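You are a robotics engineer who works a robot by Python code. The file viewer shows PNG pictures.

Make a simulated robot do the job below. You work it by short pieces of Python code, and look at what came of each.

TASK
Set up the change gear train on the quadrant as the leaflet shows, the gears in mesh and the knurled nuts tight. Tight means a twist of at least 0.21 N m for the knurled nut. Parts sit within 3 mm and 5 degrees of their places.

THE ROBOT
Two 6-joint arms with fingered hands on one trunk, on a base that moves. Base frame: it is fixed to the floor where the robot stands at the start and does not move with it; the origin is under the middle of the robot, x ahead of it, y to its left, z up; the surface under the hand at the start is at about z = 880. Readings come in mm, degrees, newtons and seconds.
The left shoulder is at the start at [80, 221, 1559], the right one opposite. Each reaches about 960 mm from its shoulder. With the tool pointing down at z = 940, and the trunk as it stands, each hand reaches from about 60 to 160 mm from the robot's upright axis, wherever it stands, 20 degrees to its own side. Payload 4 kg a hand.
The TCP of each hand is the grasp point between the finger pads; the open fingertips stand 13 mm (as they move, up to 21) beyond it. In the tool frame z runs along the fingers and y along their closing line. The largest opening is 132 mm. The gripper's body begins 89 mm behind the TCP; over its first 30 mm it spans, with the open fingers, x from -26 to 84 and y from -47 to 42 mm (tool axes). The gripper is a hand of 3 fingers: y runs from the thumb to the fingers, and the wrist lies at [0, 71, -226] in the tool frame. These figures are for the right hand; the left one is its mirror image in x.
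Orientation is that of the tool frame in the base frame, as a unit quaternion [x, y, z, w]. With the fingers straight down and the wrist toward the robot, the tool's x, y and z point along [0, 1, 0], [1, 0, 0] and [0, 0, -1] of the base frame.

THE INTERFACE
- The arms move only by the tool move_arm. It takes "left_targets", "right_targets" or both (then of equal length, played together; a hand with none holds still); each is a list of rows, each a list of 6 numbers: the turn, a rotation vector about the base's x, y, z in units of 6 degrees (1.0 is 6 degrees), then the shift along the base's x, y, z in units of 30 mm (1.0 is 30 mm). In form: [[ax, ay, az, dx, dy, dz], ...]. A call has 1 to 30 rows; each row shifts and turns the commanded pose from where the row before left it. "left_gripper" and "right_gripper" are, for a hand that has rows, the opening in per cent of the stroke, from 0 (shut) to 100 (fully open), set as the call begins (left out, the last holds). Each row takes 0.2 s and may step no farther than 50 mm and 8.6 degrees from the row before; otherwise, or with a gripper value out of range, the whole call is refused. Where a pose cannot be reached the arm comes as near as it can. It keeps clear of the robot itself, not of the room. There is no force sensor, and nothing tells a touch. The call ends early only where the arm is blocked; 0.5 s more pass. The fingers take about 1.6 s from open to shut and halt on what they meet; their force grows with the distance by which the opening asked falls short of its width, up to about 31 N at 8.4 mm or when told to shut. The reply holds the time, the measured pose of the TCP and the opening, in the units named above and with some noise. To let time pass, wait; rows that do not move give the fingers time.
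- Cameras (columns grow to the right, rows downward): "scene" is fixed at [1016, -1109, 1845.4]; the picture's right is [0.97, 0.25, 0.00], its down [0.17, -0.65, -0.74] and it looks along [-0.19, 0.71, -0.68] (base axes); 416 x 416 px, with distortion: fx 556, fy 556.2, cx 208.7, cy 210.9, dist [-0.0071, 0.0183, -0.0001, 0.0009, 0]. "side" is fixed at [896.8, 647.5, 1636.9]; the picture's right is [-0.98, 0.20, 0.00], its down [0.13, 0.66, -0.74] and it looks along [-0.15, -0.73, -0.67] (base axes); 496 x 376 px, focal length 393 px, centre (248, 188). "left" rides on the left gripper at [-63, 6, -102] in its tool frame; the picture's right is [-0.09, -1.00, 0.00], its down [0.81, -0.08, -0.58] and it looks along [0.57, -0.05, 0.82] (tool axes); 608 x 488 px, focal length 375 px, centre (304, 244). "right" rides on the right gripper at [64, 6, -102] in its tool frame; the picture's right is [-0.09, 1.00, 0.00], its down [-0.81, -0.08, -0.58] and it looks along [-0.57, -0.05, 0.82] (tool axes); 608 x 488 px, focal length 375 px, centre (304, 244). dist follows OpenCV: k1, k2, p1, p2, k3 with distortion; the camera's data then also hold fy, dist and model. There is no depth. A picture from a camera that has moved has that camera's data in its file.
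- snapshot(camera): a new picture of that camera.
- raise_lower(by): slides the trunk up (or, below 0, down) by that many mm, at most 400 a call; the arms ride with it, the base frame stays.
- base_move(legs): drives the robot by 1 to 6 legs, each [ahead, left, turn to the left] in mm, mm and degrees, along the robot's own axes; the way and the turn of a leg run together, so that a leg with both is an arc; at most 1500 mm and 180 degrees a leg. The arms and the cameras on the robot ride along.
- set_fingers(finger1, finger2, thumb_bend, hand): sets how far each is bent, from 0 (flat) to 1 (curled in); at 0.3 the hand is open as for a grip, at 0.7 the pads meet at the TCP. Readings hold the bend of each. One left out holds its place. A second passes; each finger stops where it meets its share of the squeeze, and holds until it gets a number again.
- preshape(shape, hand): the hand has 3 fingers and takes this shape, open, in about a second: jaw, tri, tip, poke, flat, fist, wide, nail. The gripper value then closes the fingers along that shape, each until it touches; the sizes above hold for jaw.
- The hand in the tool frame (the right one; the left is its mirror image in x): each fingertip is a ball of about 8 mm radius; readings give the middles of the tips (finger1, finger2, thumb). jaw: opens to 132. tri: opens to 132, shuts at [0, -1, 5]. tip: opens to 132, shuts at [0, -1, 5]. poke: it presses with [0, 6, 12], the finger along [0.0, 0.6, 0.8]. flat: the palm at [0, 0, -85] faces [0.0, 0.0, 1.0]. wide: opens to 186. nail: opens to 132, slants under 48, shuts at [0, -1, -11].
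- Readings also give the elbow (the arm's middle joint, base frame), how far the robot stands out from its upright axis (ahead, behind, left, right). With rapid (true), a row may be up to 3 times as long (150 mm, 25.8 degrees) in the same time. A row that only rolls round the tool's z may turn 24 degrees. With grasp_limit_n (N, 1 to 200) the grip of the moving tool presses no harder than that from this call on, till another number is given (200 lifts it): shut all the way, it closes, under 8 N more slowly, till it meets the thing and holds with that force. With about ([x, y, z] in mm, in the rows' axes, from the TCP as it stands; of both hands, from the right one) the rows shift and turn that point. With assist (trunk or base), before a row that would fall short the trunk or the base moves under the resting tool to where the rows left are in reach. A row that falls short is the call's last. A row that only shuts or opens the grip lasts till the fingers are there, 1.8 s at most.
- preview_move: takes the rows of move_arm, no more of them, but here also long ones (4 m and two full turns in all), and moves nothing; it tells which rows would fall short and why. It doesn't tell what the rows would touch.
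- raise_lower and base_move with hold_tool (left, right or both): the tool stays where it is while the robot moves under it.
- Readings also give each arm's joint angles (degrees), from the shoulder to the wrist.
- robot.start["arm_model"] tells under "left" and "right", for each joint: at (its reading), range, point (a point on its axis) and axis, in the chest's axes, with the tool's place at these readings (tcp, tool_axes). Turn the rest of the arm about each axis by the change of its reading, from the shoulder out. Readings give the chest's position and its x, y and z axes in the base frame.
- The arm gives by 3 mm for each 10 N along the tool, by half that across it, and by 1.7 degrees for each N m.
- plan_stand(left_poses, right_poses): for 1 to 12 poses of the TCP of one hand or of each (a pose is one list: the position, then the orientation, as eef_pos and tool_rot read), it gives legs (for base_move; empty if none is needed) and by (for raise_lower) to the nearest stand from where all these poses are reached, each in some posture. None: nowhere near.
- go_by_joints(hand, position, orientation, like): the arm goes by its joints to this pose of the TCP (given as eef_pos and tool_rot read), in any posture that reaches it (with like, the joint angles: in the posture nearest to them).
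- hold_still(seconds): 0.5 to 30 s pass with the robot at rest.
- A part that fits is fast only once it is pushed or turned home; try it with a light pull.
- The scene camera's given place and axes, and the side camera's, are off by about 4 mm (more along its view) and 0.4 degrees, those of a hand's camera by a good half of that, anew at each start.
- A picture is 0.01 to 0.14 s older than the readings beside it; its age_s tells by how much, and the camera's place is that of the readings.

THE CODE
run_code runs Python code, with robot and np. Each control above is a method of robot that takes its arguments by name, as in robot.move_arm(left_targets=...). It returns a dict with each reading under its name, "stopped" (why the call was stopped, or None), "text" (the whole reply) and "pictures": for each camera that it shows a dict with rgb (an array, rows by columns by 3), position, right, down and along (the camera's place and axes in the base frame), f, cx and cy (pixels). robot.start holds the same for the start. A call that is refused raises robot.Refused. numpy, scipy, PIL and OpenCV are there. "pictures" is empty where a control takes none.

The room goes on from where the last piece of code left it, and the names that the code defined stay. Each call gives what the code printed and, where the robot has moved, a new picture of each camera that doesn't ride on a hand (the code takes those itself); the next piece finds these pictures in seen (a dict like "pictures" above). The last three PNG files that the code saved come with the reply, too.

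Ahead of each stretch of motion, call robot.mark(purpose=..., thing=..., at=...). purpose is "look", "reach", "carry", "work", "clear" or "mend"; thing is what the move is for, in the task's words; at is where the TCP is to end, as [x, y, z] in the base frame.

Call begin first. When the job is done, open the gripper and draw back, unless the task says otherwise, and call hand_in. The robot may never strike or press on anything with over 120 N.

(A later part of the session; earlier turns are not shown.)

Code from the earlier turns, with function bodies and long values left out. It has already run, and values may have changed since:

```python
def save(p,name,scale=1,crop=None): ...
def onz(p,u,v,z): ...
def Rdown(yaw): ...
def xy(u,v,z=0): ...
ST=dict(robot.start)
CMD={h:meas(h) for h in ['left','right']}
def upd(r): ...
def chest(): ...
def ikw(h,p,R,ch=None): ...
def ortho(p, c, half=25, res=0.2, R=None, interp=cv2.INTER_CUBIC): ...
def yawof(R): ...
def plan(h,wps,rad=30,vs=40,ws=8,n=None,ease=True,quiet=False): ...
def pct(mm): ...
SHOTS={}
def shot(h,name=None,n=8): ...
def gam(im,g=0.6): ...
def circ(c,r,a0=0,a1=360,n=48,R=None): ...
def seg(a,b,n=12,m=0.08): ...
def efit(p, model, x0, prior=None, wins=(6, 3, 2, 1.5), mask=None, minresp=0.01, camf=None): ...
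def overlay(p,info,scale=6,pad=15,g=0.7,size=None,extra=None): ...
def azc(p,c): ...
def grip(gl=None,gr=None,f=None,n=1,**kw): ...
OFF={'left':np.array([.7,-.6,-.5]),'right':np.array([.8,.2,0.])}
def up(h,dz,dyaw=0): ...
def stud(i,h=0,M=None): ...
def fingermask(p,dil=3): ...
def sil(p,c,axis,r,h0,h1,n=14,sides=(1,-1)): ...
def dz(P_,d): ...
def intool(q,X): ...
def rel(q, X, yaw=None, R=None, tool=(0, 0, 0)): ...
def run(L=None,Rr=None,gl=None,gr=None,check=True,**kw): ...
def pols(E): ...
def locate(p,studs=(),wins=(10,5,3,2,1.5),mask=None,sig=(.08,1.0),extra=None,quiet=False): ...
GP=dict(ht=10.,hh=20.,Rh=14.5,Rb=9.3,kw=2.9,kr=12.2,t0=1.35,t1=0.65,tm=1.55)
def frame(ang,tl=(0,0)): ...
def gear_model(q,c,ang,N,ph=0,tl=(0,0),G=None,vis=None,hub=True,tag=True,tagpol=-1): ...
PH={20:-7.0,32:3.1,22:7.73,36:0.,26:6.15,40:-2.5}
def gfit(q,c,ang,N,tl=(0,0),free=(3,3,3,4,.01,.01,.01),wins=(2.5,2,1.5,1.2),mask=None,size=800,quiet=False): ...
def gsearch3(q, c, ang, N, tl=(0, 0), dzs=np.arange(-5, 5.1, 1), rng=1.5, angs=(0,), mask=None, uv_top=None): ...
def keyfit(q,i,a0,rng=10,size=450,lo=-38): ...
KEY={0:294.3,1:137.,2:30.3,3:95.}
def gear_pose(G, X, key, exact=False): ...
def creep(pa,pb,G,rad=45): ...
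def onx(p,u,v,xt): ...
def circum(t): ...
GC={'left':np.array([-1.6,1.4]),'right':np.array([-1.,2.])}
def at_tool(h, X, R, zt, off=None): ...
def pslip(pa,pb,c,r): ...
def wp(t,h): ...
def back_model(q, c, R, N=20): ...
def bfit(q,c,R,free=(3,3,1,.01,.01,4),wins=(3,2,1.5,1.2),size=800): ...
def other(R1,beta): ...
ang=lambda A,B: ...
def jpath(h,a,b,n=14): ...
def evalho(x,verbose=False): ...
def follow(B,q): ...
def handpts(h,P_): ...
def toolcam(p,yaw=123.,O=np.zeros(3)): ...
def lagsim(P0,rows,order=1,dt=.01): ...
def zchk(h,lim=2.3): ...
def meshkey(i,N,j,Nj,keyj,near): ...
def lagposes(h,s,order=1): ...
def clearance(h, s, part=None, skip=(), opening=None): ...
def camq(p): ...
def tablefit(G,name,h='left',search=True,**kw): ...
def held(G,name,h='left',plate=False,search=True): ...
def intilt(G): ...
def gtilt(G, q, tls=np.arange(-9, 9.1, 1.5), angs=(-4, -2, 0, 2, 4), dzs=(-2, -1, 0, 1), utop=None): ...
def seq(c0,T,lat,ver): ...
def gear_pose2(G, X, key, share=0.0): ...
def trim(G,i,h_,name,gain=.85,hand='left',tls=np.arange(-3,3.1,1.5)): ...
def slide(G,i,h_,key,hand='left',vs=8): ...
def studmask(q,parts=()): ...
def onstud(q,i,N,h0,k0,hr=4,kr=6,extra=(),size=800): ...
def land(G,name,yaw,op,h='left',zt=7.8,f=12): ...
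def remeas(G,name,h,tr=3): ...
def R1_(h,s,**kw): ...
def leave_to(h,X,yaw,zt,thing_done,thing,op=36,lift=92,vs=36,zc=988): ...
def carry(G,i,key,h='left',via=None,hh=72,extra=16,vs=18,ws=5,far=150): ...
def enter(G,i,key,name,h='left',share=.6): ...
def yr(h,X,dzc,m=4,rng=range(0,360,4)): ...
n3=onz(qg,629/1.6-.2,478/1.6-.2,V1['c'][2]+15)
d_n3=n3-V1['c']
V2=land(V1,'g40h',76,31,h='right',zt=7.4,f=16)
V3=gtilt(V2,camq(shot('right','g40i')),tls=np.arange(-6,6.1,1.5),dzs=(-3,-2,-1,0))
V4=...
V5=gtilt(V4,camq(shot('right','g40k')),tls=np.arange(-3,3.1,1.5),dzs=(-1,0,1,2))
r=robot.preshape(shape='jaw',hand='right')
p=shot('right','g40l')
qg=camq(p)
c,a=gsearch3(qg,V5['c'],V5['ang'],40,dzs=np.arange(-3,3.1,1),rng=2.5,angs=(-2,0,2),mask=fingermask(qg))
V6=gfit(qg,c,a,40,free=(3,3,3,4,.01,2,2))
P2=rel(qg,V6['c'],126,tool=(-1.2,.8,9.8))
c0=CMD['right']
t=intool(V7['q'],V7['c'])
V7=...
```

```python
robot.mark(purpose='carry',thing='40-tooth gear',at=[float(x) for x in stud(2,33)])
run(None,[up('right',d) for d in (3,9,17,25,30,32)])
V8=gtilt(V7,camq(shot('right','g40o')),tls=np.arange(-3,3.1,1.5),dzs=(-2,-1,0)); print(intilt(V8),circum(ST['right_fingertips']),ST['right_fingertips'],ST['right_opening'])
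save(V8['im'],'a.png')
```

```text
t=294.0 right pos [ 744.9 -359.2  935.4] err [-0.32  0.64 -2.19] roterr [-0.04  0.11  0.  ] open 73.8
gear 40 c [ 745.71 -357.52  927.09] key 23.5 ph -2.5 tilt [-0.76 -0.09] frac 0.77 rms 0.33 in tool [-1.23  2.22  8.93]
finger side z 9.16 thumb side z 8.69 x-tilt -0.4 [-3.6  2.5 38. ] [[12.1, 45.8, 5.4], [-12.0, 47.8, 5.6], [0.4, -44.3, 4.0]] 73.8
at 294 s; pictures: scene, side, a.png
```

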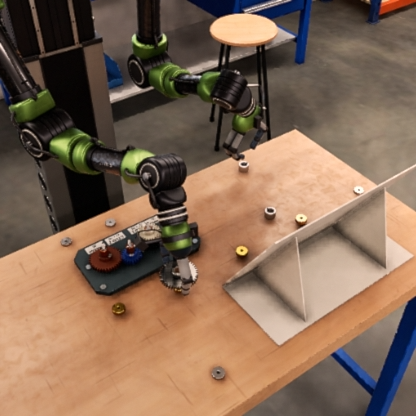

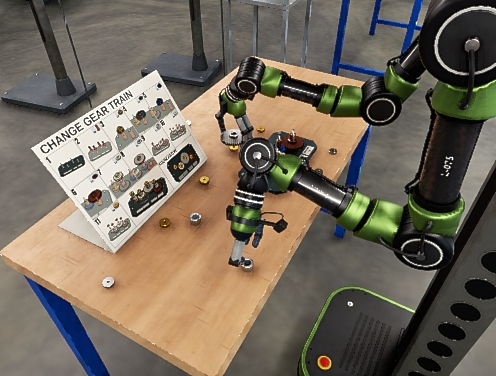

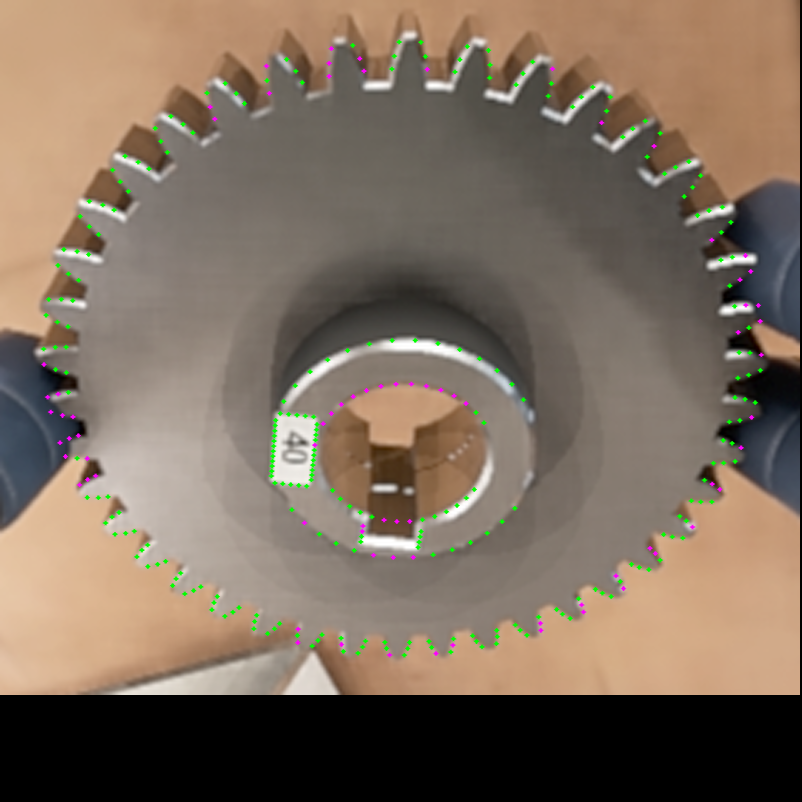

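```python
qq=locate(SHOTS['g40f'],quiet=True); N22=onstud(qq,2,22,3,31,hr=1.5,kr=4,size=600); N36=onstud(qq,3,36,3,91.6,hr=1.5,kr=3,size=600); KEY[2]=(N22['ang']+31)/2
OFF['right']=np.array([-.5,.8,-1.3])
carry(V8,2,KEY[2],h='right',far=112,vs=12,extra=17)
p=shot('right','g40p'); q=locate(p); V9=gtilt(V8,q,tls=np.arange(-4.5,4.6,1.5),dzs=(-2,-1,0,1)); print(intilt(V9),'off',V9['c']-stud(2,72),ST['right_fingertips'])
save(V9['im'],'a.png'); save(gam(p['rgb']),'b.png',1.6)
```

```text
g22 on s2 h 3.6 key 30.6 off [0.04 0.27] tilt [-0.05  0.1 ] frac 0.65 in tool [-2.65  0.28 77.75]
g36 on s3 h 3.7 key 92.4 off [-0.06  0.2 ] tilt [-0.45  0.01] frac 0.42 in tool [52.15 20.3  78.51]
right rows 18 min margin 13.6 max joint step 2.8
yaw 133.3
right clearance {'tips': np.float64(20.7), 'part': np.float64(16.3)}
t=297.9 right pos [ 615.2 -308.5  975. ] err [-0.28  0.04 -1.82] roterr [-0.15 -0.14 -0.19] open 73.8
locate [ 0.06  0.03 -0.03 -0.36 -0.29  0.02] inliers 133 of 138 rms 0.23 sd [0.2  0.19 0.12] tcp-cmd [ 0.4   0.62 -1.45]
gear 40 c [ 615.3  -305.23  966.4 ] key 30.8 ph -2.5 tilt [-0.33  0.09] frac 0.76 rms 0.31 in tool [-1.4   2.32  8.99]
finger side z 9.14 thumb side z 8.82 x-tilt -0.4 off [ 0.96 -0.   -0.2 ] [[12.1, 45.8, 5.4], [-12.0, 47.8, 5.6], [0.4, -44.3, 4.0]]
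at 298 s; pictures: scene, side, a.png, b.png
```

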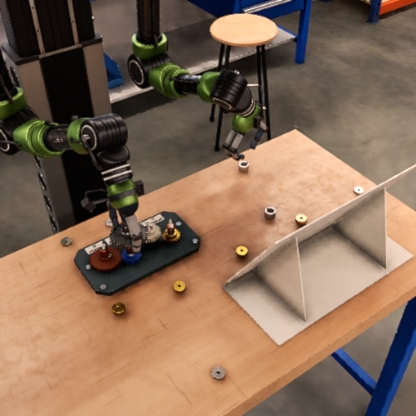

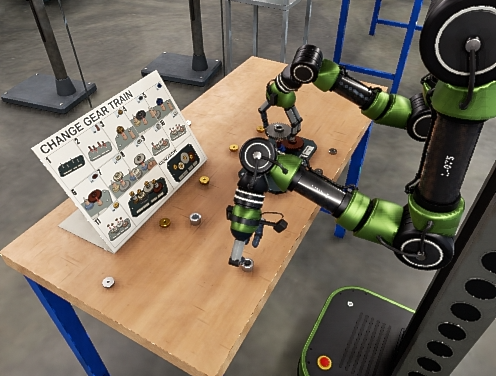

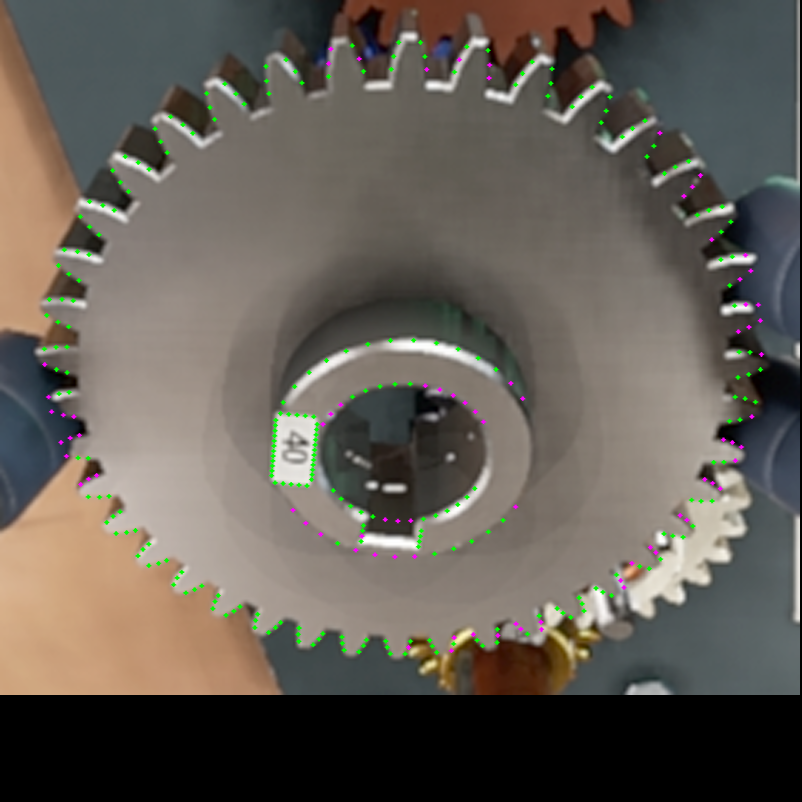

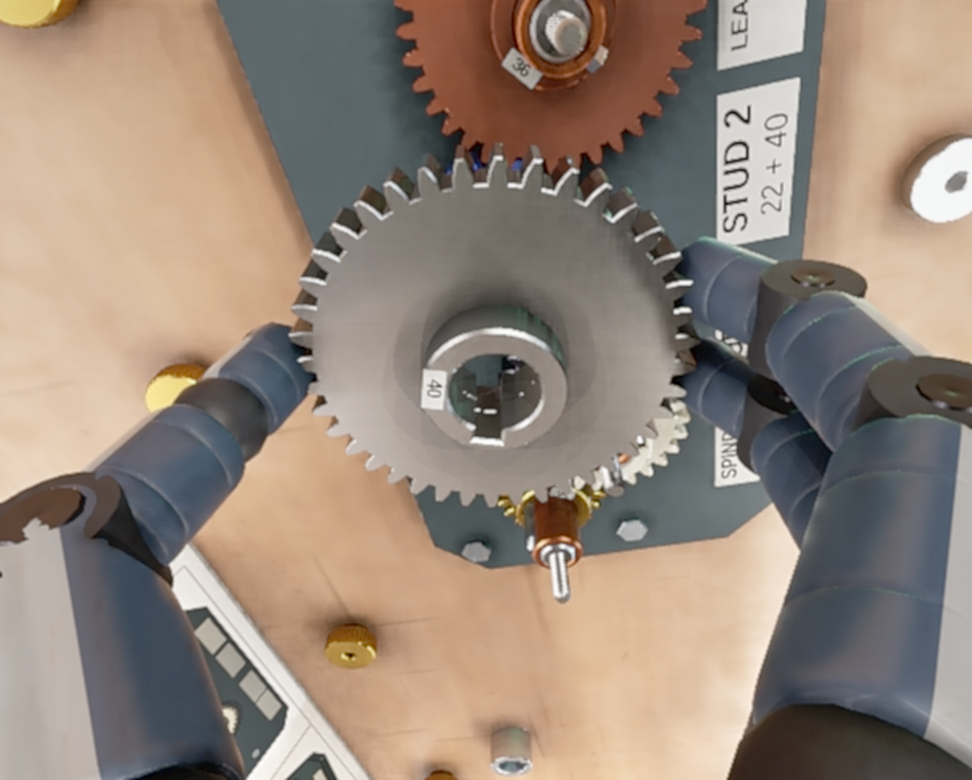

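```python
import inspect
robot.mark(purpose='carry',thing='40-tooth gear onto the third stud',at=[float(x) for x in stud(2,32)])
V10=enter(V9,2,KEY[2],'g40q',h='right')
print(V10['ang'],V10['c']-stud(2,0),V10['tl'])
print('mesh key',meshkey(2,40,1,26,143.7,V10['ang']))
save(V10['im'],'a.png') if 'im' in V10 else None
```

```text
t=299.4 right pos [ 614.  -308.   950.5] err [-0.84  0.55 -1.82] roterr [-0.23 -0.06 -0.2 ] open 73.8
gear 40 c [ 614.02 -304.58  942.42] key 30.8 ph -2.5 tilt [-0.29  0.08] frac 0.78 rms 0.33 in tool [-1.15  2.33  8.98]
finger side z 9.12 thumb side z 8.82 x-tilt -0.5 off [-0.32  0.65  1.01]
t=300.6 right pos [ 613.3 -307.5  939.5] err [-1.7   1.38 -1.51] roterr [-0.23 -0.06 -0.2 ] open 73.8
gear 40 c [ 613.98 -304.72  931.37] key 30.8 ph -2.5 tilt [-0.24 -0.01] frac 0.75 rms 0.33 in tool [-0.98  2.25  8.99]
finger side z 9.14 thumb side z 8.82 x-tilt -0.4 off [-0.37  0.51  0.27]
30.796593289748113 [-0.37  0.51 36.77] [-0.24 -0.01]
mesh key 34.24293033579312
at 301 s; pictures: scene, side, a.png
```

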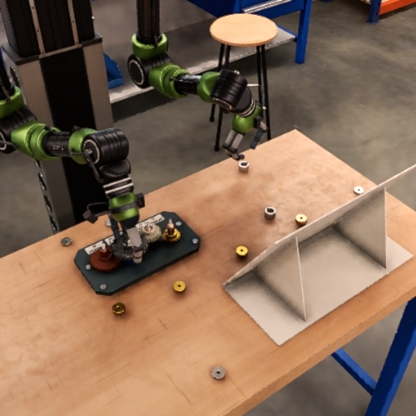

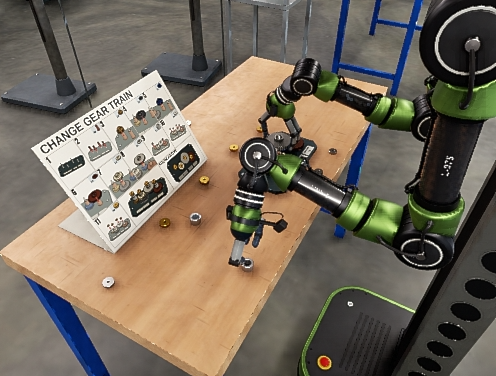

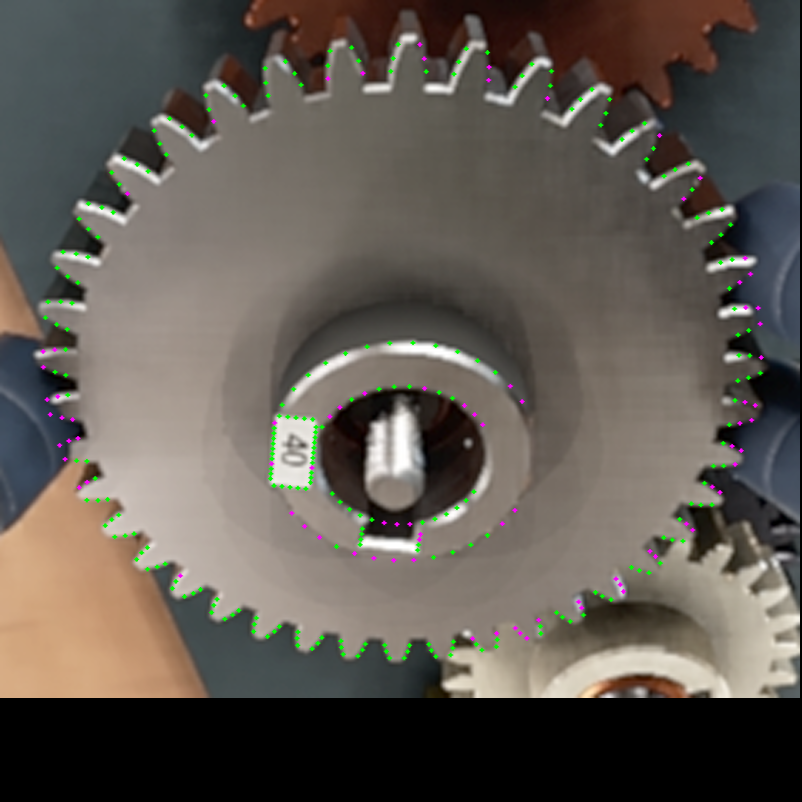

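```python
mk=meshkey(2,40,1,26,143.7,V10['ang'])
slide(V10,2,34.8,mk,hand='right',vs=3)
V11=remeas(V10,'g40r','right',4.5); print(V11['ang'],V11['c']-stud(2,0),V11['tl'])
q=V11['q']
```

```text
t=301.5 right pos [ 614.4 -308.1  937.9] err [-0.93  0.98 -1.14] roterr [-0.17  0.08 -0.2 ] open 73.8
gear 40 c [ 614.05 -305.27  929.55] key 34.0 ph -2.5 tilt [-0.21  0.06] frac 0.75 rms 0.33 in tool [-0.98  2.25  8.99]
34.04215183545431 [-0.29 -0.04 34.95] [-0.21  0.06]
at 301 s; pictures: scene, side
```

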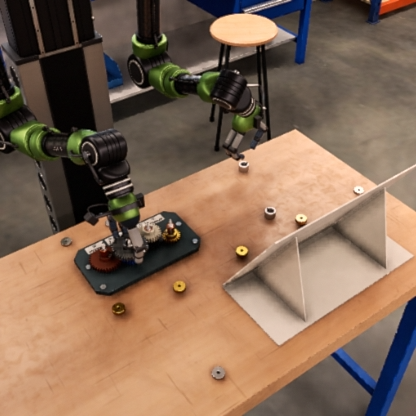

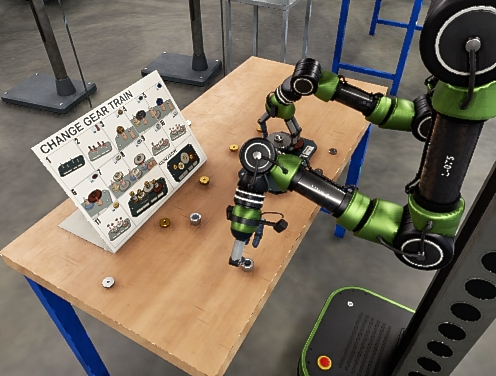

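```python
c=(stud(1,33)*40+stud(2,33)*26)/66
a=ortho(q,c+[0,0,0],half=22,res=.06)
b=ortho(q,c+[0,0,12],half=22,res=.06)
save(np.hstack([a,b]),'a.png')
save(q['rgb'],'b.png')
```

```text
at 301 s; pictures: a.png, b.png
```

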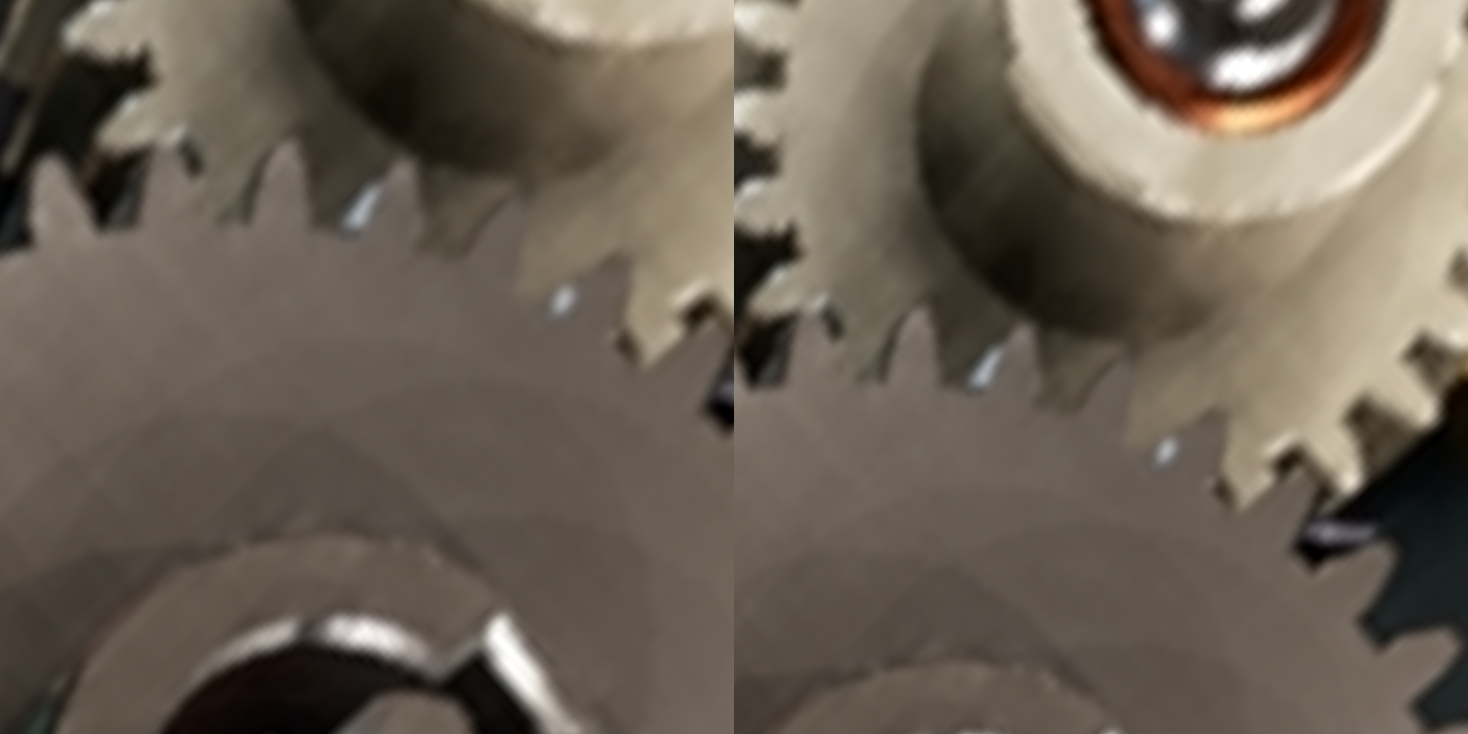

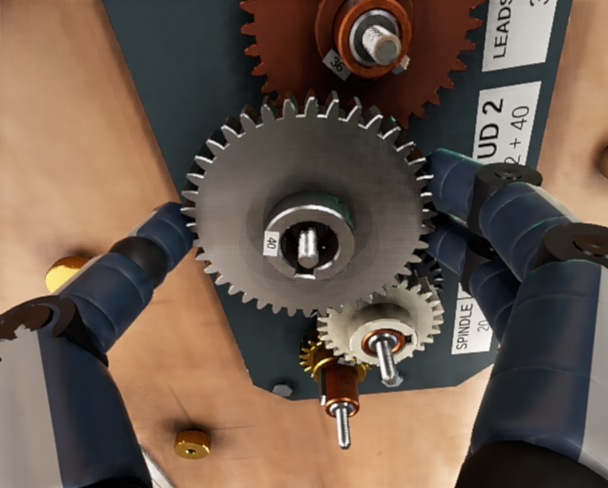

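```python
slide(V11,2,22.2,mk,hand='right',vs=4.5)
q=locate(shot('right','g40s'),quiet=True)
V12=onstud(q,2,40,23,mk,hr=5,kr=4)
save(V12['im'],'a.png'); save(q['rgb'],'b.png')
```

```text
t=302.7 right pos [ 613.1 -309.4  924.2] err [-2.38 -0.34 -2.09] roterr [-0.18 -0.18  0.11] open 73.4
g40 on s2 h 23.8 key 34.5 off [0.2  0.36] tilt [ 0.11 -0.33] frac 0.72 in tool [-1.51  2.11  7.96]
at 303 s; pictures: scene, side, a.png, b.png
```

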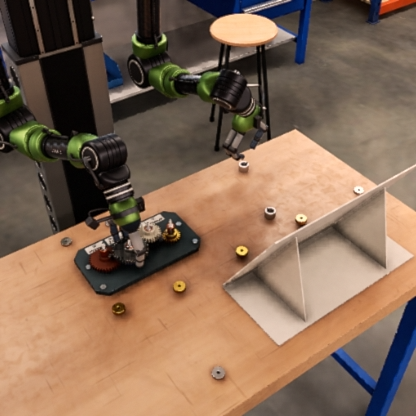

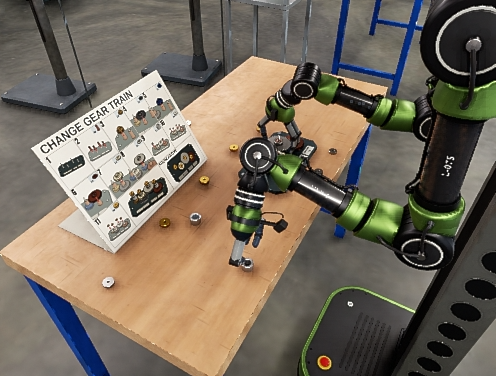

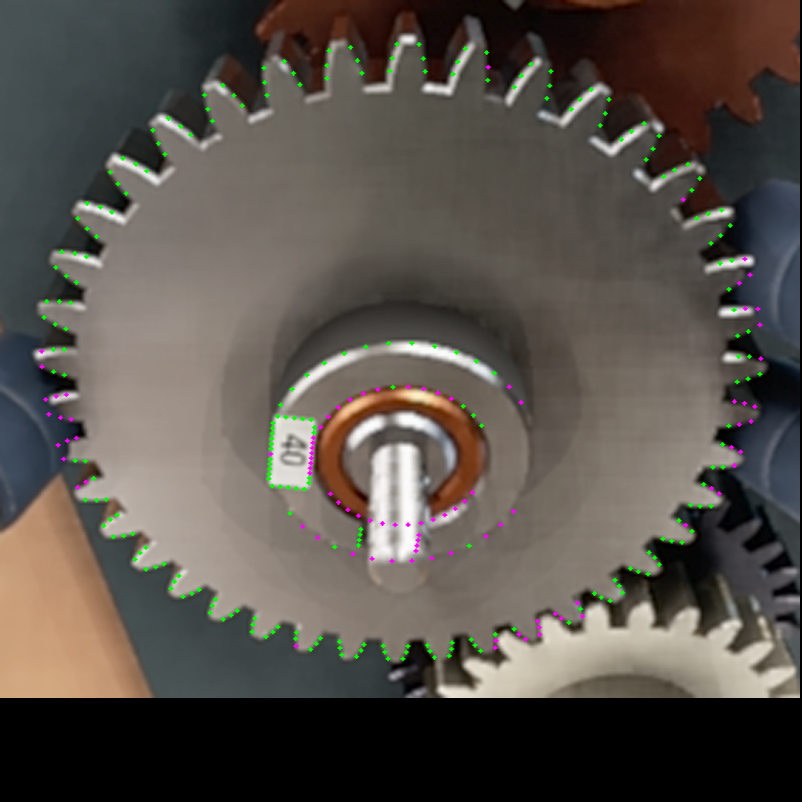

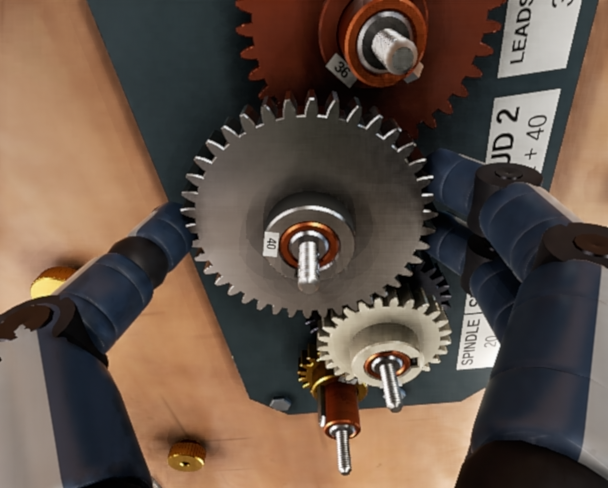

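```python
print(GP, PH)
a=ortho(q,stud(3,43.6),half=18,res=.06); b=ortho(q,stud(3,22.7),half=18,res=.06)
save(np.hstack([a,b]),'a.png')
p=shot('left','sp1b'); save(p,'b.png',1.5)
```

```text
{'ht': 9.6, 'hh': 20.0, 'Rh': 14.6, 'Rb': 9.15, 'kw': 3.05, 'kr': 12.3, 't0': 1.48, 't1': 1.03, 'tm': 1.7, 'tw': 4.63, 'ti': 9.75, 'to': 14.15} {20: -7.0, 32: 3.1, 22: 7.73, 36: 0.0, 26: 6.15, 40: -2.5}
at 303 s; pictures: a.png, b.png
```

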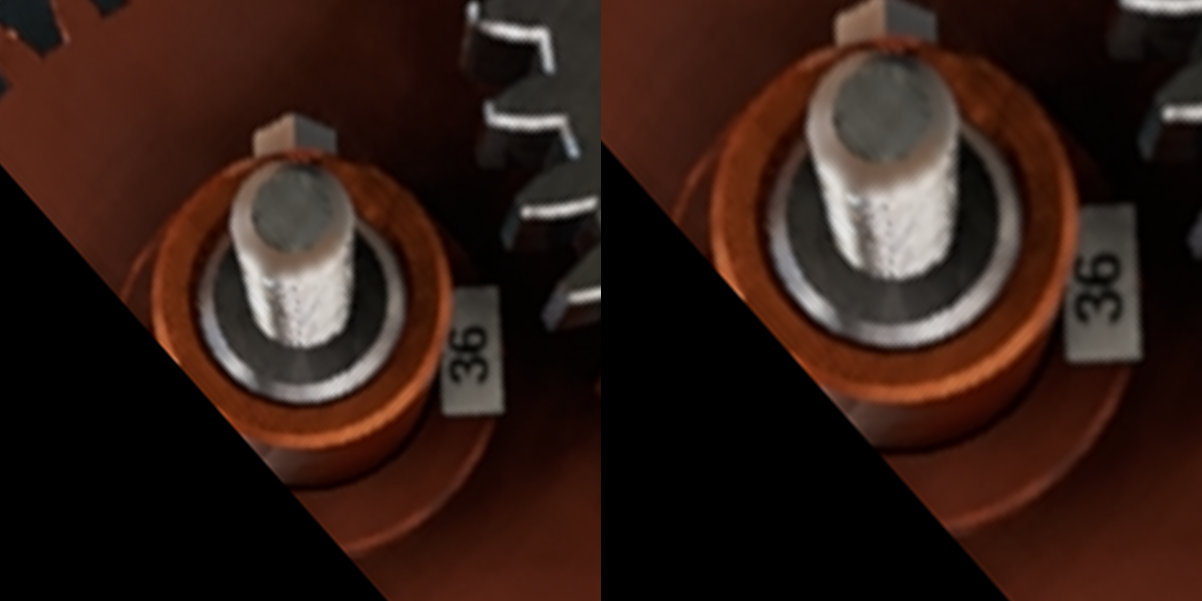

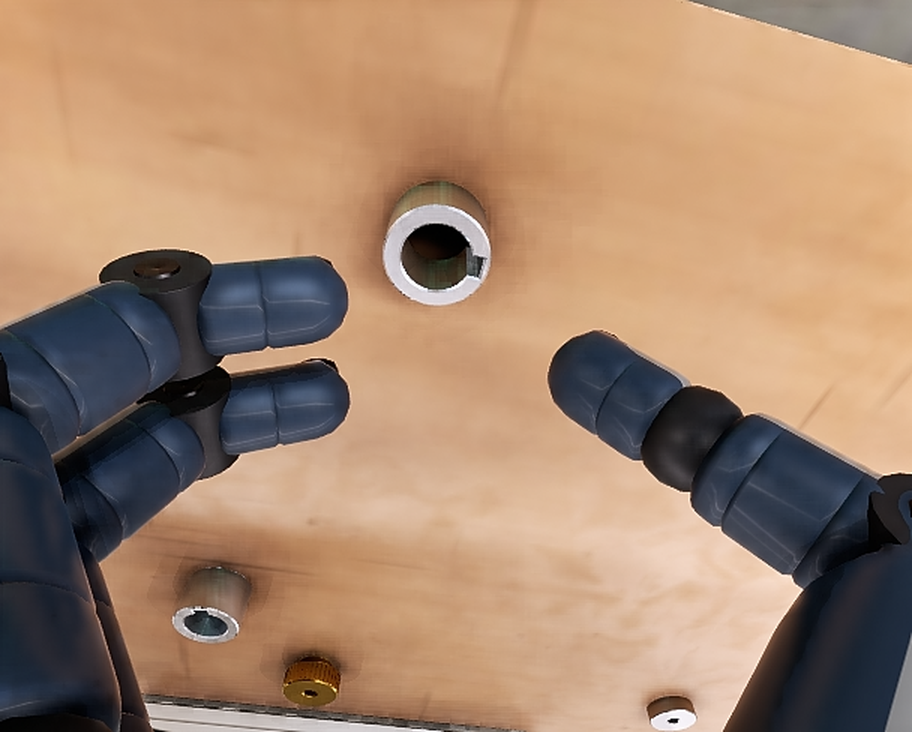

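```python
qg=q
k3,im3=keyfit(qg,3,90); k0,im0=keyfit(qg,0,295)
q=camq(p)
def sp_model(q,c,ang,tl=(0,0),Rh=14.0,hh=20,Rb=9.15,kw=3.05,kr=12.3):
    G=dict(GP); G.update(Rh=Rh,hh=hh,Rb=Rb,kw=kw,kr=kr); return gear_model(q,c,ang,0,0,tl,G=G)
c=onz(q,437/1.5,254/1.5,899.3); print(c)
save(np.hstack([ortho(q,c,half=22,res=.08)]),'b.png'); save(np.hstack([im3,im0]),'a.png')
```

```text
key 3 92.0 92.2 score 10.4 3.8 frac 0.93
key 0 291.5 291.0 score 15.8 9.7 frac 0.49
[788.15 101.52 899.3 ]
at 303 s; pictures: b.png, a.png
```

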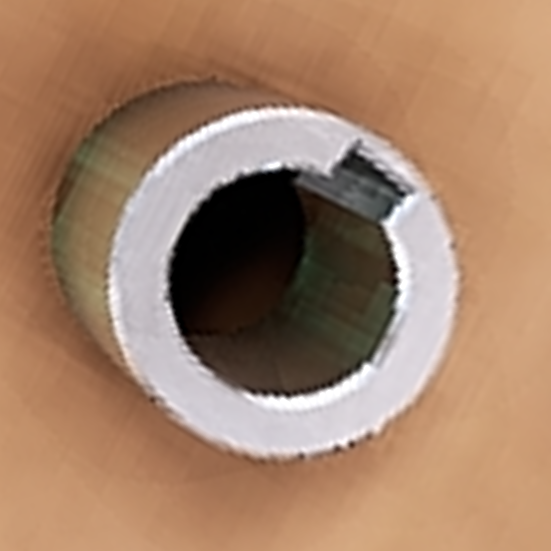

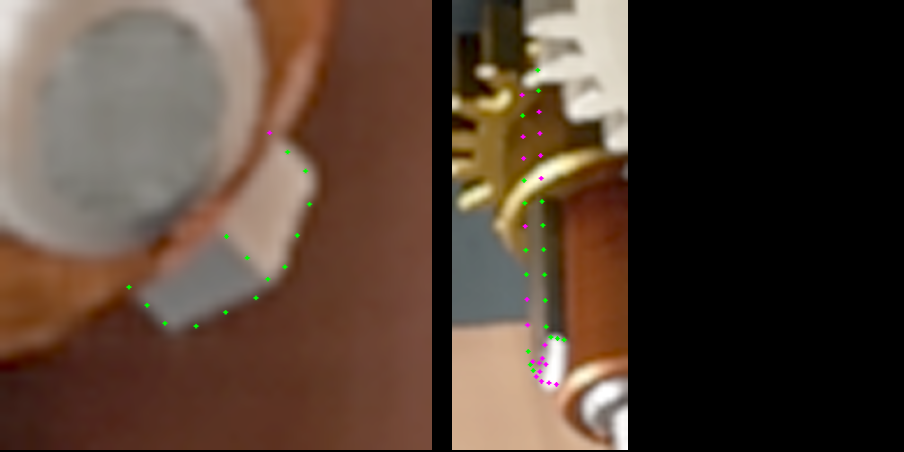

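```python
KEY[3]=92.2; KEY[2]=34.4
SP=dict(Rh=14.0,hh=20.,Rb=9.15,kw=3.05,kr=12.3)
def sp_model(q,c,ang,tl=(0,0),S=None,low=True):
    S=S or SP; R=frame(ang,tl); top=c+R[:,2]*S['hh']; a=azc(q,c)-ang; E=[]
    def arc(cen,r,a0,a1,n,pol=0,gap=False):
        p_,t_=circ(cen,r,a0,a1,n,R)
        if gap:
            k=np.abs((np.linspace(a0,a1,n)+180)%360-180)>24; p_,t_=p_[k],t_[k]
        return (p_,t_,pol)
    ax=R[:,2]
    E.append(arc(top,S['Rb']+.6,a-70,a+70,16,0,True)); E.append(arc(top-ax*.6,S['Rb'],a+110,a+250,16,0,True))
    E.append(arc(top-ax*.6,S['Rh'],a+105,a+255,20)); E.append(arc(top-ax*.6,S['Rh'],a-70,a+70,20))
    for s in (1,-1): E.append(seg(top+R@[10.0,s*(S['kw']+.2),-.2],top+R@[S['kr'],s*(S['kw']+.2),-.2],6,0)[:2]+(0,))
    E.append(seg(top+R@[S['kr']+.2,-2.4,-.2],top+R@[S['kr']+.2,2.4,-.2],6,0)[:2]+(0,))
    if low:
        E.append(arc(c+ax*.6,S['Rh'],a-65,a+65,18)); E+= [s_[:2]+(0,) for s_ in sil(q,c,ax,S['Rh'],2,S['hh']-2,7)]
    return E
c0_=c-[0,0,20]
x,inf=efit(q,lambda x:sp_model(q,x[:3],x[3],S=dict(SP,Rh=x[4],hh=x[5],Rb=x[6])),np.r_[c0_+[.7,-.5,0],48,14,20,9.15],prior=np.array([5,5,.3,10,2,3,1]),wins=(4,2.5,1.5,1.2),mask=fingermask(q,3))
print(x,inf['frac'],inf['rms'],intool(q,x[:3])); save(overlay(q,inf,size=800,pad=14),'a.png')
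```

```text
[792.08  98.87 870.02  50.59  14.81  21.38   9.52] 0.9333333333333333 0.33971150129277505 [ 1.4   4.44 64.68]
at 303 s; pictures: a.png
```

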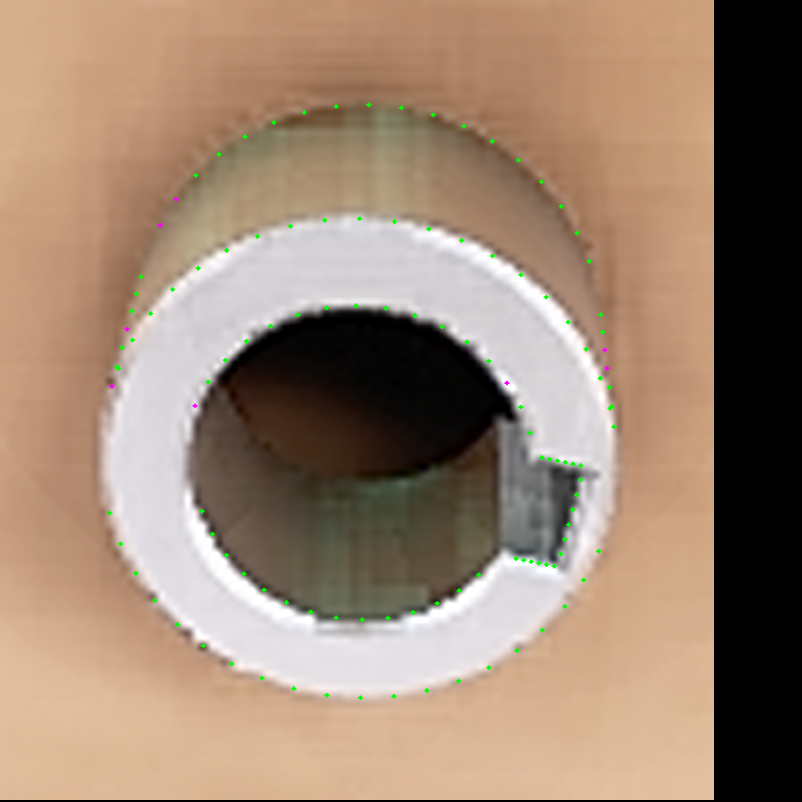

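```python
x,inf=efit(q,lambda x:sp_model(q,np.r_[x[:2],879.3],x[2],S=dict(SP,Rh=x[3],hh=x[4],Rb=x[5],kr=x[6],kw=x[7])),np.r_[c0_[:2]+[.7,-.5],50,14,20,9.1,12,3.05],wins=(3,2,1.5,1.2),mask=fingermask(q,3))
print(x,inf['frac'],inf['rms'],intool(q,np.r_[x[:2],879.3])); save(overlay(q,inf,size=800,pad=14),'a.png')
print(ST['left_fingertips'],ST['left_opening'] if 'left_opening' in ST else [k for k in ST])
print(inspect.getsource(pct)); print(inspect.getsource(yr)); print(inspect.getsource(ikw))
```

```text
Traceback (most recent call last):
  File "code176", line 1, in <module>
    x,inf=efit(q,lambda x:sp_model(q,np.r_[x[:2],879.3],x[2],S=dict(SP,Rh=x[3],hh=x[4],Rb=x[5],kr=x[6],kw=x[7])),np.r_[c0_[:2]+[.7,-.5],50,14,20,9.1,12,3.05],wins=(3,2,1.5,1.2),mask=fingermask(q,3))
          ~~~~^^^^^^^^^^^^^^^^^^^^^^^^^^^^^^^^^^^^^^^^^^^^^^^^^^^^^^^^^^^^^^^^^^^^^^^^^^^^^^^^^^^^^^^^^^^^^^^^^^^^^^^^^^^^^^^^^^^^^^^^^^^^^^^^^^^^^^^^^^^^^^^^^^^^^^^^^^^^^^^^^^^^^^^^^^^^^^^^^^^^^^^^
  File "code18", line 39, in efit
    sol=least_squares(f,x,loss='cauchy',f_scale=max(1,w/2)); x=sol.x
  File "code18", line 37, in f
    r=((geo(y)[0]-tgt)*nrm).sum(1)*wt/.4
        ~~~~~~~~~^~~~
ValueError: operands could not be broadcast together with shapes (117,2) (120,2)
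at 303 s; pictures: none, as the robot has not moved
```

```python
def sp_model(q,c,ang,tl=(0,0),S=None,low=True,a=None):
    S=S or SP; R=frame(ang,tl); top=c+R[:,2]*S['hh']; a=azc(q,c)-ang if a is None else a; E=[]
    def arc(cen,r,a0,a1,n,pol=0,gap=False):
        p_,t_=circ(cen,r,a0,a1,n,R)
        if gap:
            k=np.abs((np.linspace(a0,a1,n)+180)%360-180)>24; p_,t_=p_[k],t_[k]
        return (p_,t_,pol)
    ax=R[:,2]
    E.append(arc(top,S['Rb']+.6,a-70,a+70,16,0,True)); E.append(arc(top-ax*.6,S['Rb'],a+110,a+250,16,0,True))
    E.append(arc(top-ax*.6,S['Rh'],a+105,a+255,20)); E.append(arc(top-ax*.6,S['Rh'],a-70,a+70,20))
    for s in (1,-1): E.append(seg(top+R@[10.0,s*(S['kw']+.2),-.2],top+R@[S['kr']-.2,s*(S['kw']+.2),-.2],6,0)[:2]+(0,))
    E.append(seg(top+R@[S['kr']+.2,-2.4,-.2],top+R@[S['kr']+.2,2.4,-.2],6,0)[:2]+(0,))
    if low:
        E.append(arc(c+ax*.6,S['Rh'],a-65,a+65,18)); E+= [s_[:2]+(0,) for s_ in sil(q,c,ax,S['Rh'],2,S['hh']-2,7)]
    return E
a_=azc(q,c0_)-50
x,inf=efit(q,lambda x:sp_model(q,np.r_[x[:2],879.3],x[2],S=dict(SP,Rh=x[3],hh=x[4],Rb=x[5],kr=x[6],kw=x[7]),a=a_),np.r_[c0_[:2]+[.7,-.5],50,14,20,9.1,12,3.05],wins=(3,2,1.5,1.2),mask=fingermask(q,3))
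print(x,inf['frac'],inf['rms'],intool(q,np.r_[x[:2],879.3])); save(overlay(q,inf,size=800,pad=14),'a.png')
print(ST['left_fingertips'],[k for k in ST])
```

```text
[788.94 100.8   50.77  13.97  20.33   9.    11.64   2.73] 0.9083333333333333 0.31317586635296596 [-2.28  4.48 55.4 ]
[[-12.1, 28.0, -10.2], [12.7, 27.2, -10.1], [0.4, -28.9, -11.6]] ['stopped', 'text', 'time_s', 'left_eef_pos', 'left_tool_rot', 'left_opening', 'left_shape', 'left_bend', 'left_fingertips', 'left_joint angles', 'left_elbow', 'right_eef_pos', 'right_tool_rot', 'right_opening', 'right_shape', 'right_bend', 'right_fingertips', 'right_joint angles', 'right_elbow', 'trunk travel left (down, up)', 'robot x, y, heading', 'stands out', 'chest position', 'chest axes', 'pictures', 'arm_model', "left joints allow a turn about the tool's z of", "right joints allow a turn about the tool's z of", 'right hand out of reach, approached as far as the arm can']
at 303 s; pictures: a.png
```

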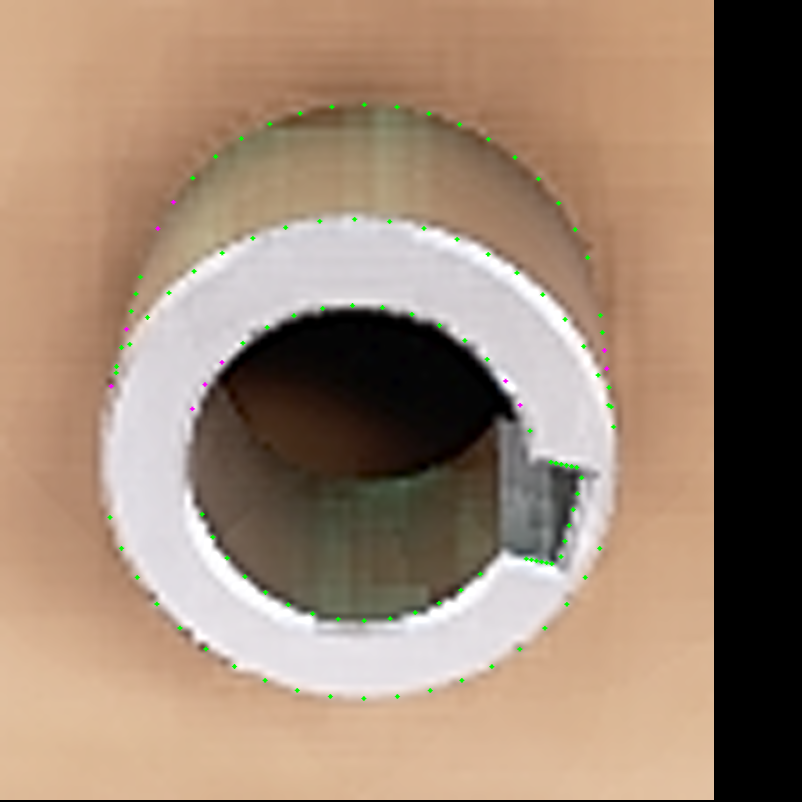

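```python
SP=dict(Rh=14.0,hh=20.2,Rb=9.1,kw=2.8,kr=11.7); PH[0]=0
_gear_model=gear_model
def sp_model(q,c,ang,tl=(0,0),S=None):
    S=S or SP; R=frame(ang,tl); top=c+R[:,2]*S['hh']; a=azc(q,c)-ang; E=[]; ax=R[:,2]
    def arc(cen,r,a0,a1,n): return circ(cen,r,a0,a1,n,R)+(0,)
    E.append(arc(c+ax*.6,S['Rh'],a-65,a+65,18))
    E.append(arc(top,S['Rb']+.6,a-70,a+70,16)); E.append(arc(top-ax*.6,S['Rb'],a+110,a+250,16))
    E.append(arc(top-ax*.6,S['Rh'],a+105,a+255,20)); E.append(arc(top-ax*.6,S['Rh'],a-70,a+70,20))
    for s in (1,-1): E.append(seg(top+R@[10.0,s*(S['kw']+.2),-.2],top+R@[S['kr']-.2,s*(S['kw']+.2),-.2],6,0)[:2]+(0,))
    E.append(seg(top+R@[S['kr']+.2,-2.4,-.2],top+R@[S['kr']+.2,2.4,-.2],6,0)[:2]+(0,))
    return E+[s_[:2]+(0,) for s_ in sil(q,c,ax,S['Rh'],2,S['hh']-2,7)]
def gear_model(q,c,ang,N,ph=0,tl=(0,0),**kw):
    return sp_model(q,c,ang,tl) if N==0 else _gear_model(q,c,ang,N,ph,tl,**kw)
A1=gfit(q,np.r_[x[:2],879.3],x[2],0,free=(3,3,3,4,.01,.01,.01))
c0,C0=chest()
print('sp1',yr('left',[789,101,884],0),'s0',yr('left',stud(0,27),0),yr('left',stud(0,90),0))
print('right sp2',yr('right',[896,-69,884],0))
print(CMD['right'],yawof(CMD['right'][1]))
```

```text
gear 0 c [789.09 100.73 878.95] key 50.5 ph 0.0 tilt [0. 0.] frac 0.87 rms 0.29 in tool [-2.11  4.46 55.75]
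sp1 [(64, 148), (168, 252)] s0 [(12, 100), (124, 208)] [(28, 100), (124, 196)]
right sp2 [(140, 176), (192, 228)]
(array([ 615.48, -309.06,  926.29]), array([[-0.68, -0.73, -0.  ],
       [-0.73,  0.68,  0.01],
       [-0.  ,  0.  , -1.  ]])) 136.91524748933924
at 303 s; pictures: none, as the robot has not moved
```

```python
park=(xy(-130,620,1010),Rdown(85))
robot.mark(purpose='clear',thing='40-tooth gear',at=[float(v) for v in park[0]])
run(None,[dz(CMD['right'],.8)],gr=pct(91))
print(ST['right_opening'],ST['right_fingertips'])
if ST['right_opening']<86: run(None,[CMD['right']]); print(ST['right_opening'])
sR=plan('right',[(np.r_[CMD['right'][0][:2],1012],CMD['right'][1]),park],rad=[25],vs=36,ws=7)
print(clearance('right',sR))
P2=rel(A1['q'],A1['c'],245,tool=(GC['left'][0]-.3,2.0,4.2))
sL=seq(CMD['left'],P2,[.3,.7,1,1,1,1,1],[.05,.2,.42,.64,.82,.94,1])
print(len(sR),len(sL),P2[0],[round(ikw('left',*s)[1],1) for s in sL])
```

```text
t=304.1 right pos [ 615.2 -308.2  923.7] err [-0.28  0.86 -3.39] roterr [-0.18 -0.18  0.11] open 93.3
93.3 [[12.4, 53.8, 5.0], [-11.9, 53.8, 4.5], [-0.7, -55.7, 4.5]]
right rows 13 min margin 9.6 max joint step 5.7
right clearance {'tips': np.float64(35.9)}
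35.9
13 7 [793.6  103.26 884.05] [np.float64(7.2), np.float64(6.3), np.float64(6.3), np.float64(7.7), np.float64(8.9), np.float64(9.7), np.float64(10.1)]
at 304 s; pictures: scene, side
```

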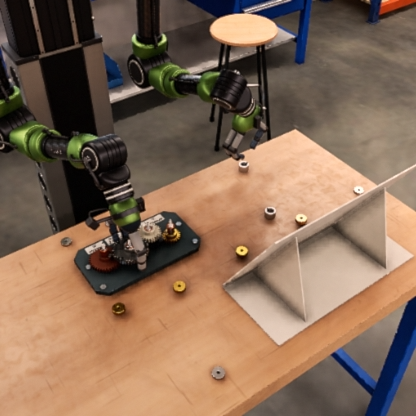

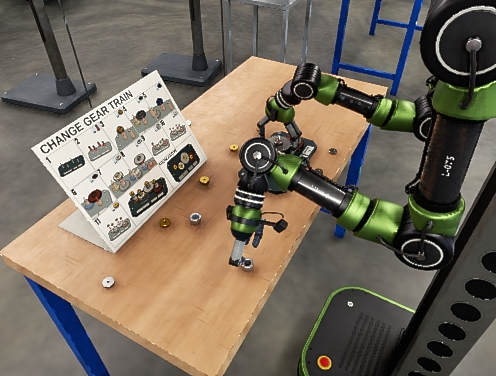

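```python
robot.mark(purpose='reach',thing='first keyed spacer',at=[float(v) for v in P2[0]])
sL=seq(CMD['left'],P2,[.15,.4,.7,.9,1,1,1,1,1,1,1,1,1],[.01,.04,.1,.18,.28,.4,.52,.64,.75,.85,.93,.98,1])
run(sL,sR)
A2=tablefit(A1,'sp1c'); save(A2['im'],'a.png'); save(SHOTS['sp1c'],'b.png',1.5)
```

```text
t=307.8 left pos [792.8 103.2 882.5] err [-0.8  -0.06 -1.55] roterr [ 0.14  0.09 -0.18] open 38.1
t=307.8 right pos [ 390.1 -498.5 1008.4] err [-1.29 -0.39 -1.6 ] roterr [-0.34  0.13  0.07] open 93.3
gear 0 c [789.2  100.42 879.35] key 50.9 ph 0.0 tilt [-0. -0.] frac 0.86 rms 0.34 in tool [-3.02  2.49  2.95]
at 308 s; pictures: scene, side, a.png, b.png
```

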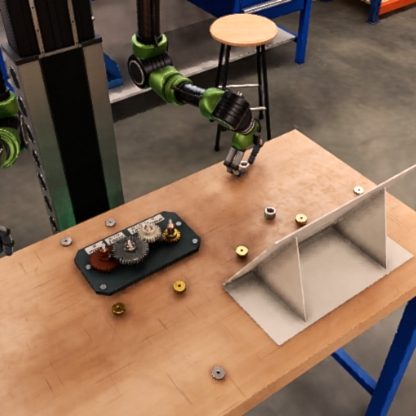

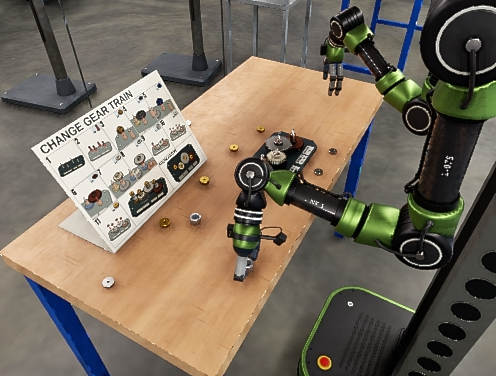

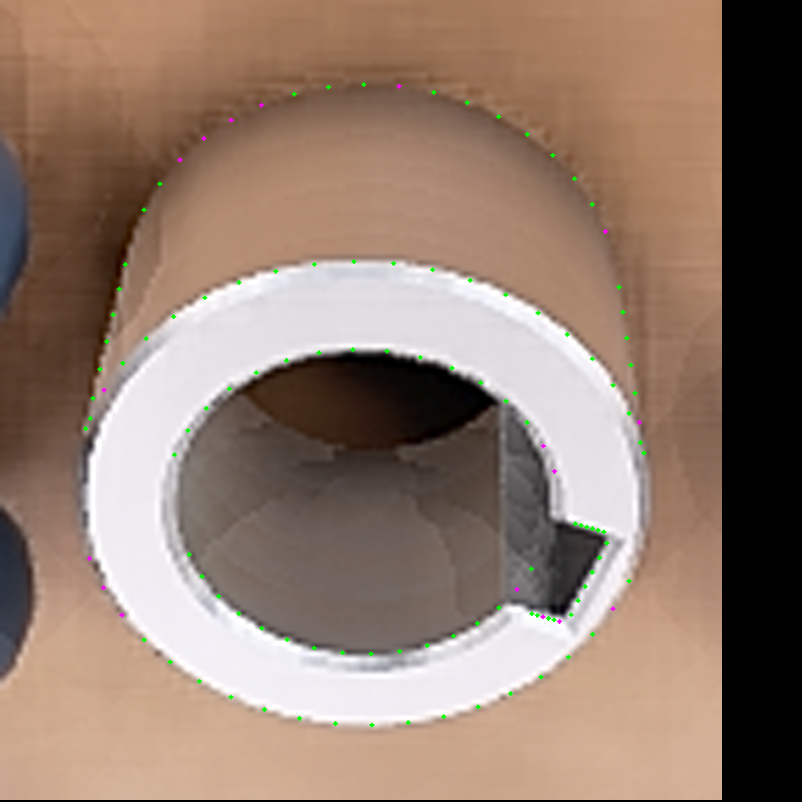

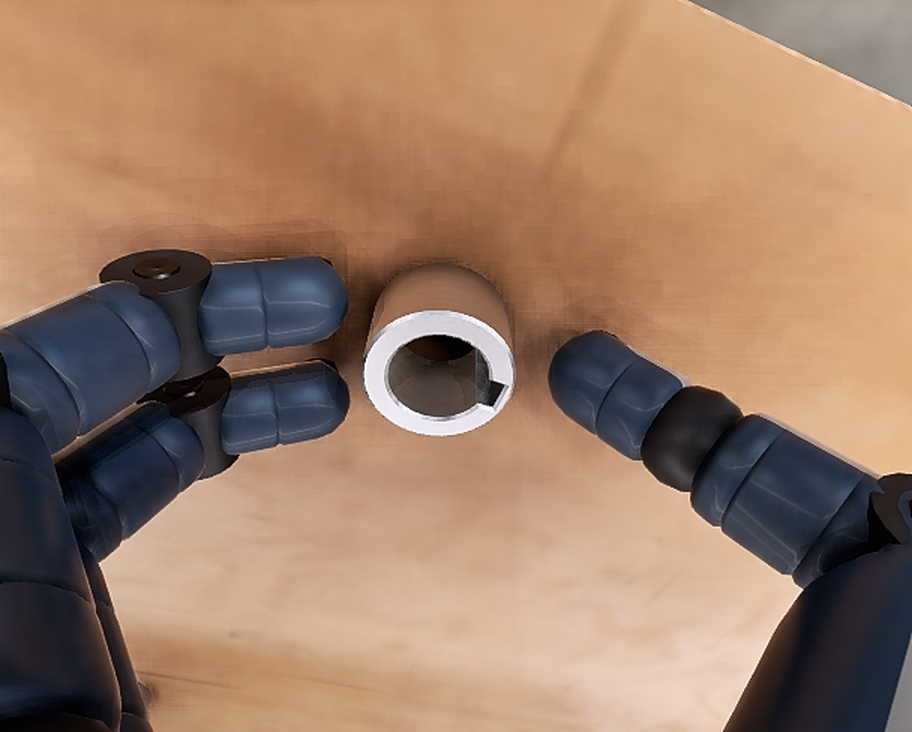

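```python
grip(gl=0,f=12); print(circum(ST['left_fingertips']),ST['left_opening'])
A3=tablefit(A2,'sp1d'); save(A3['im'],'a.png'); save(SHOTS['sp1d'],'b.png',1.5)
```

```text
t=309.3 left pos [793.  103.4 882.1] err [-0.6   0.14 -1.95] roterr [ 0.14  0.09 -0.18] open 20.8
left tips [[-11.8, 19.1, -9.8], [12.7, 16.7, -10.8], [-0.6, -19.0, -13.2]] [0.69, 0.7, 0.48]
[-1.1  2.1 12.1] 20.8
gear 0 c [789.26 100.7  879.93] key 48.1 ph -0.0 tilt [ 0. -0.] frac 0.65 rms 0.33 in tool [-3.27  2.52  1.97]
at 309 s; pictures: scene, side, a.png, b.png
```

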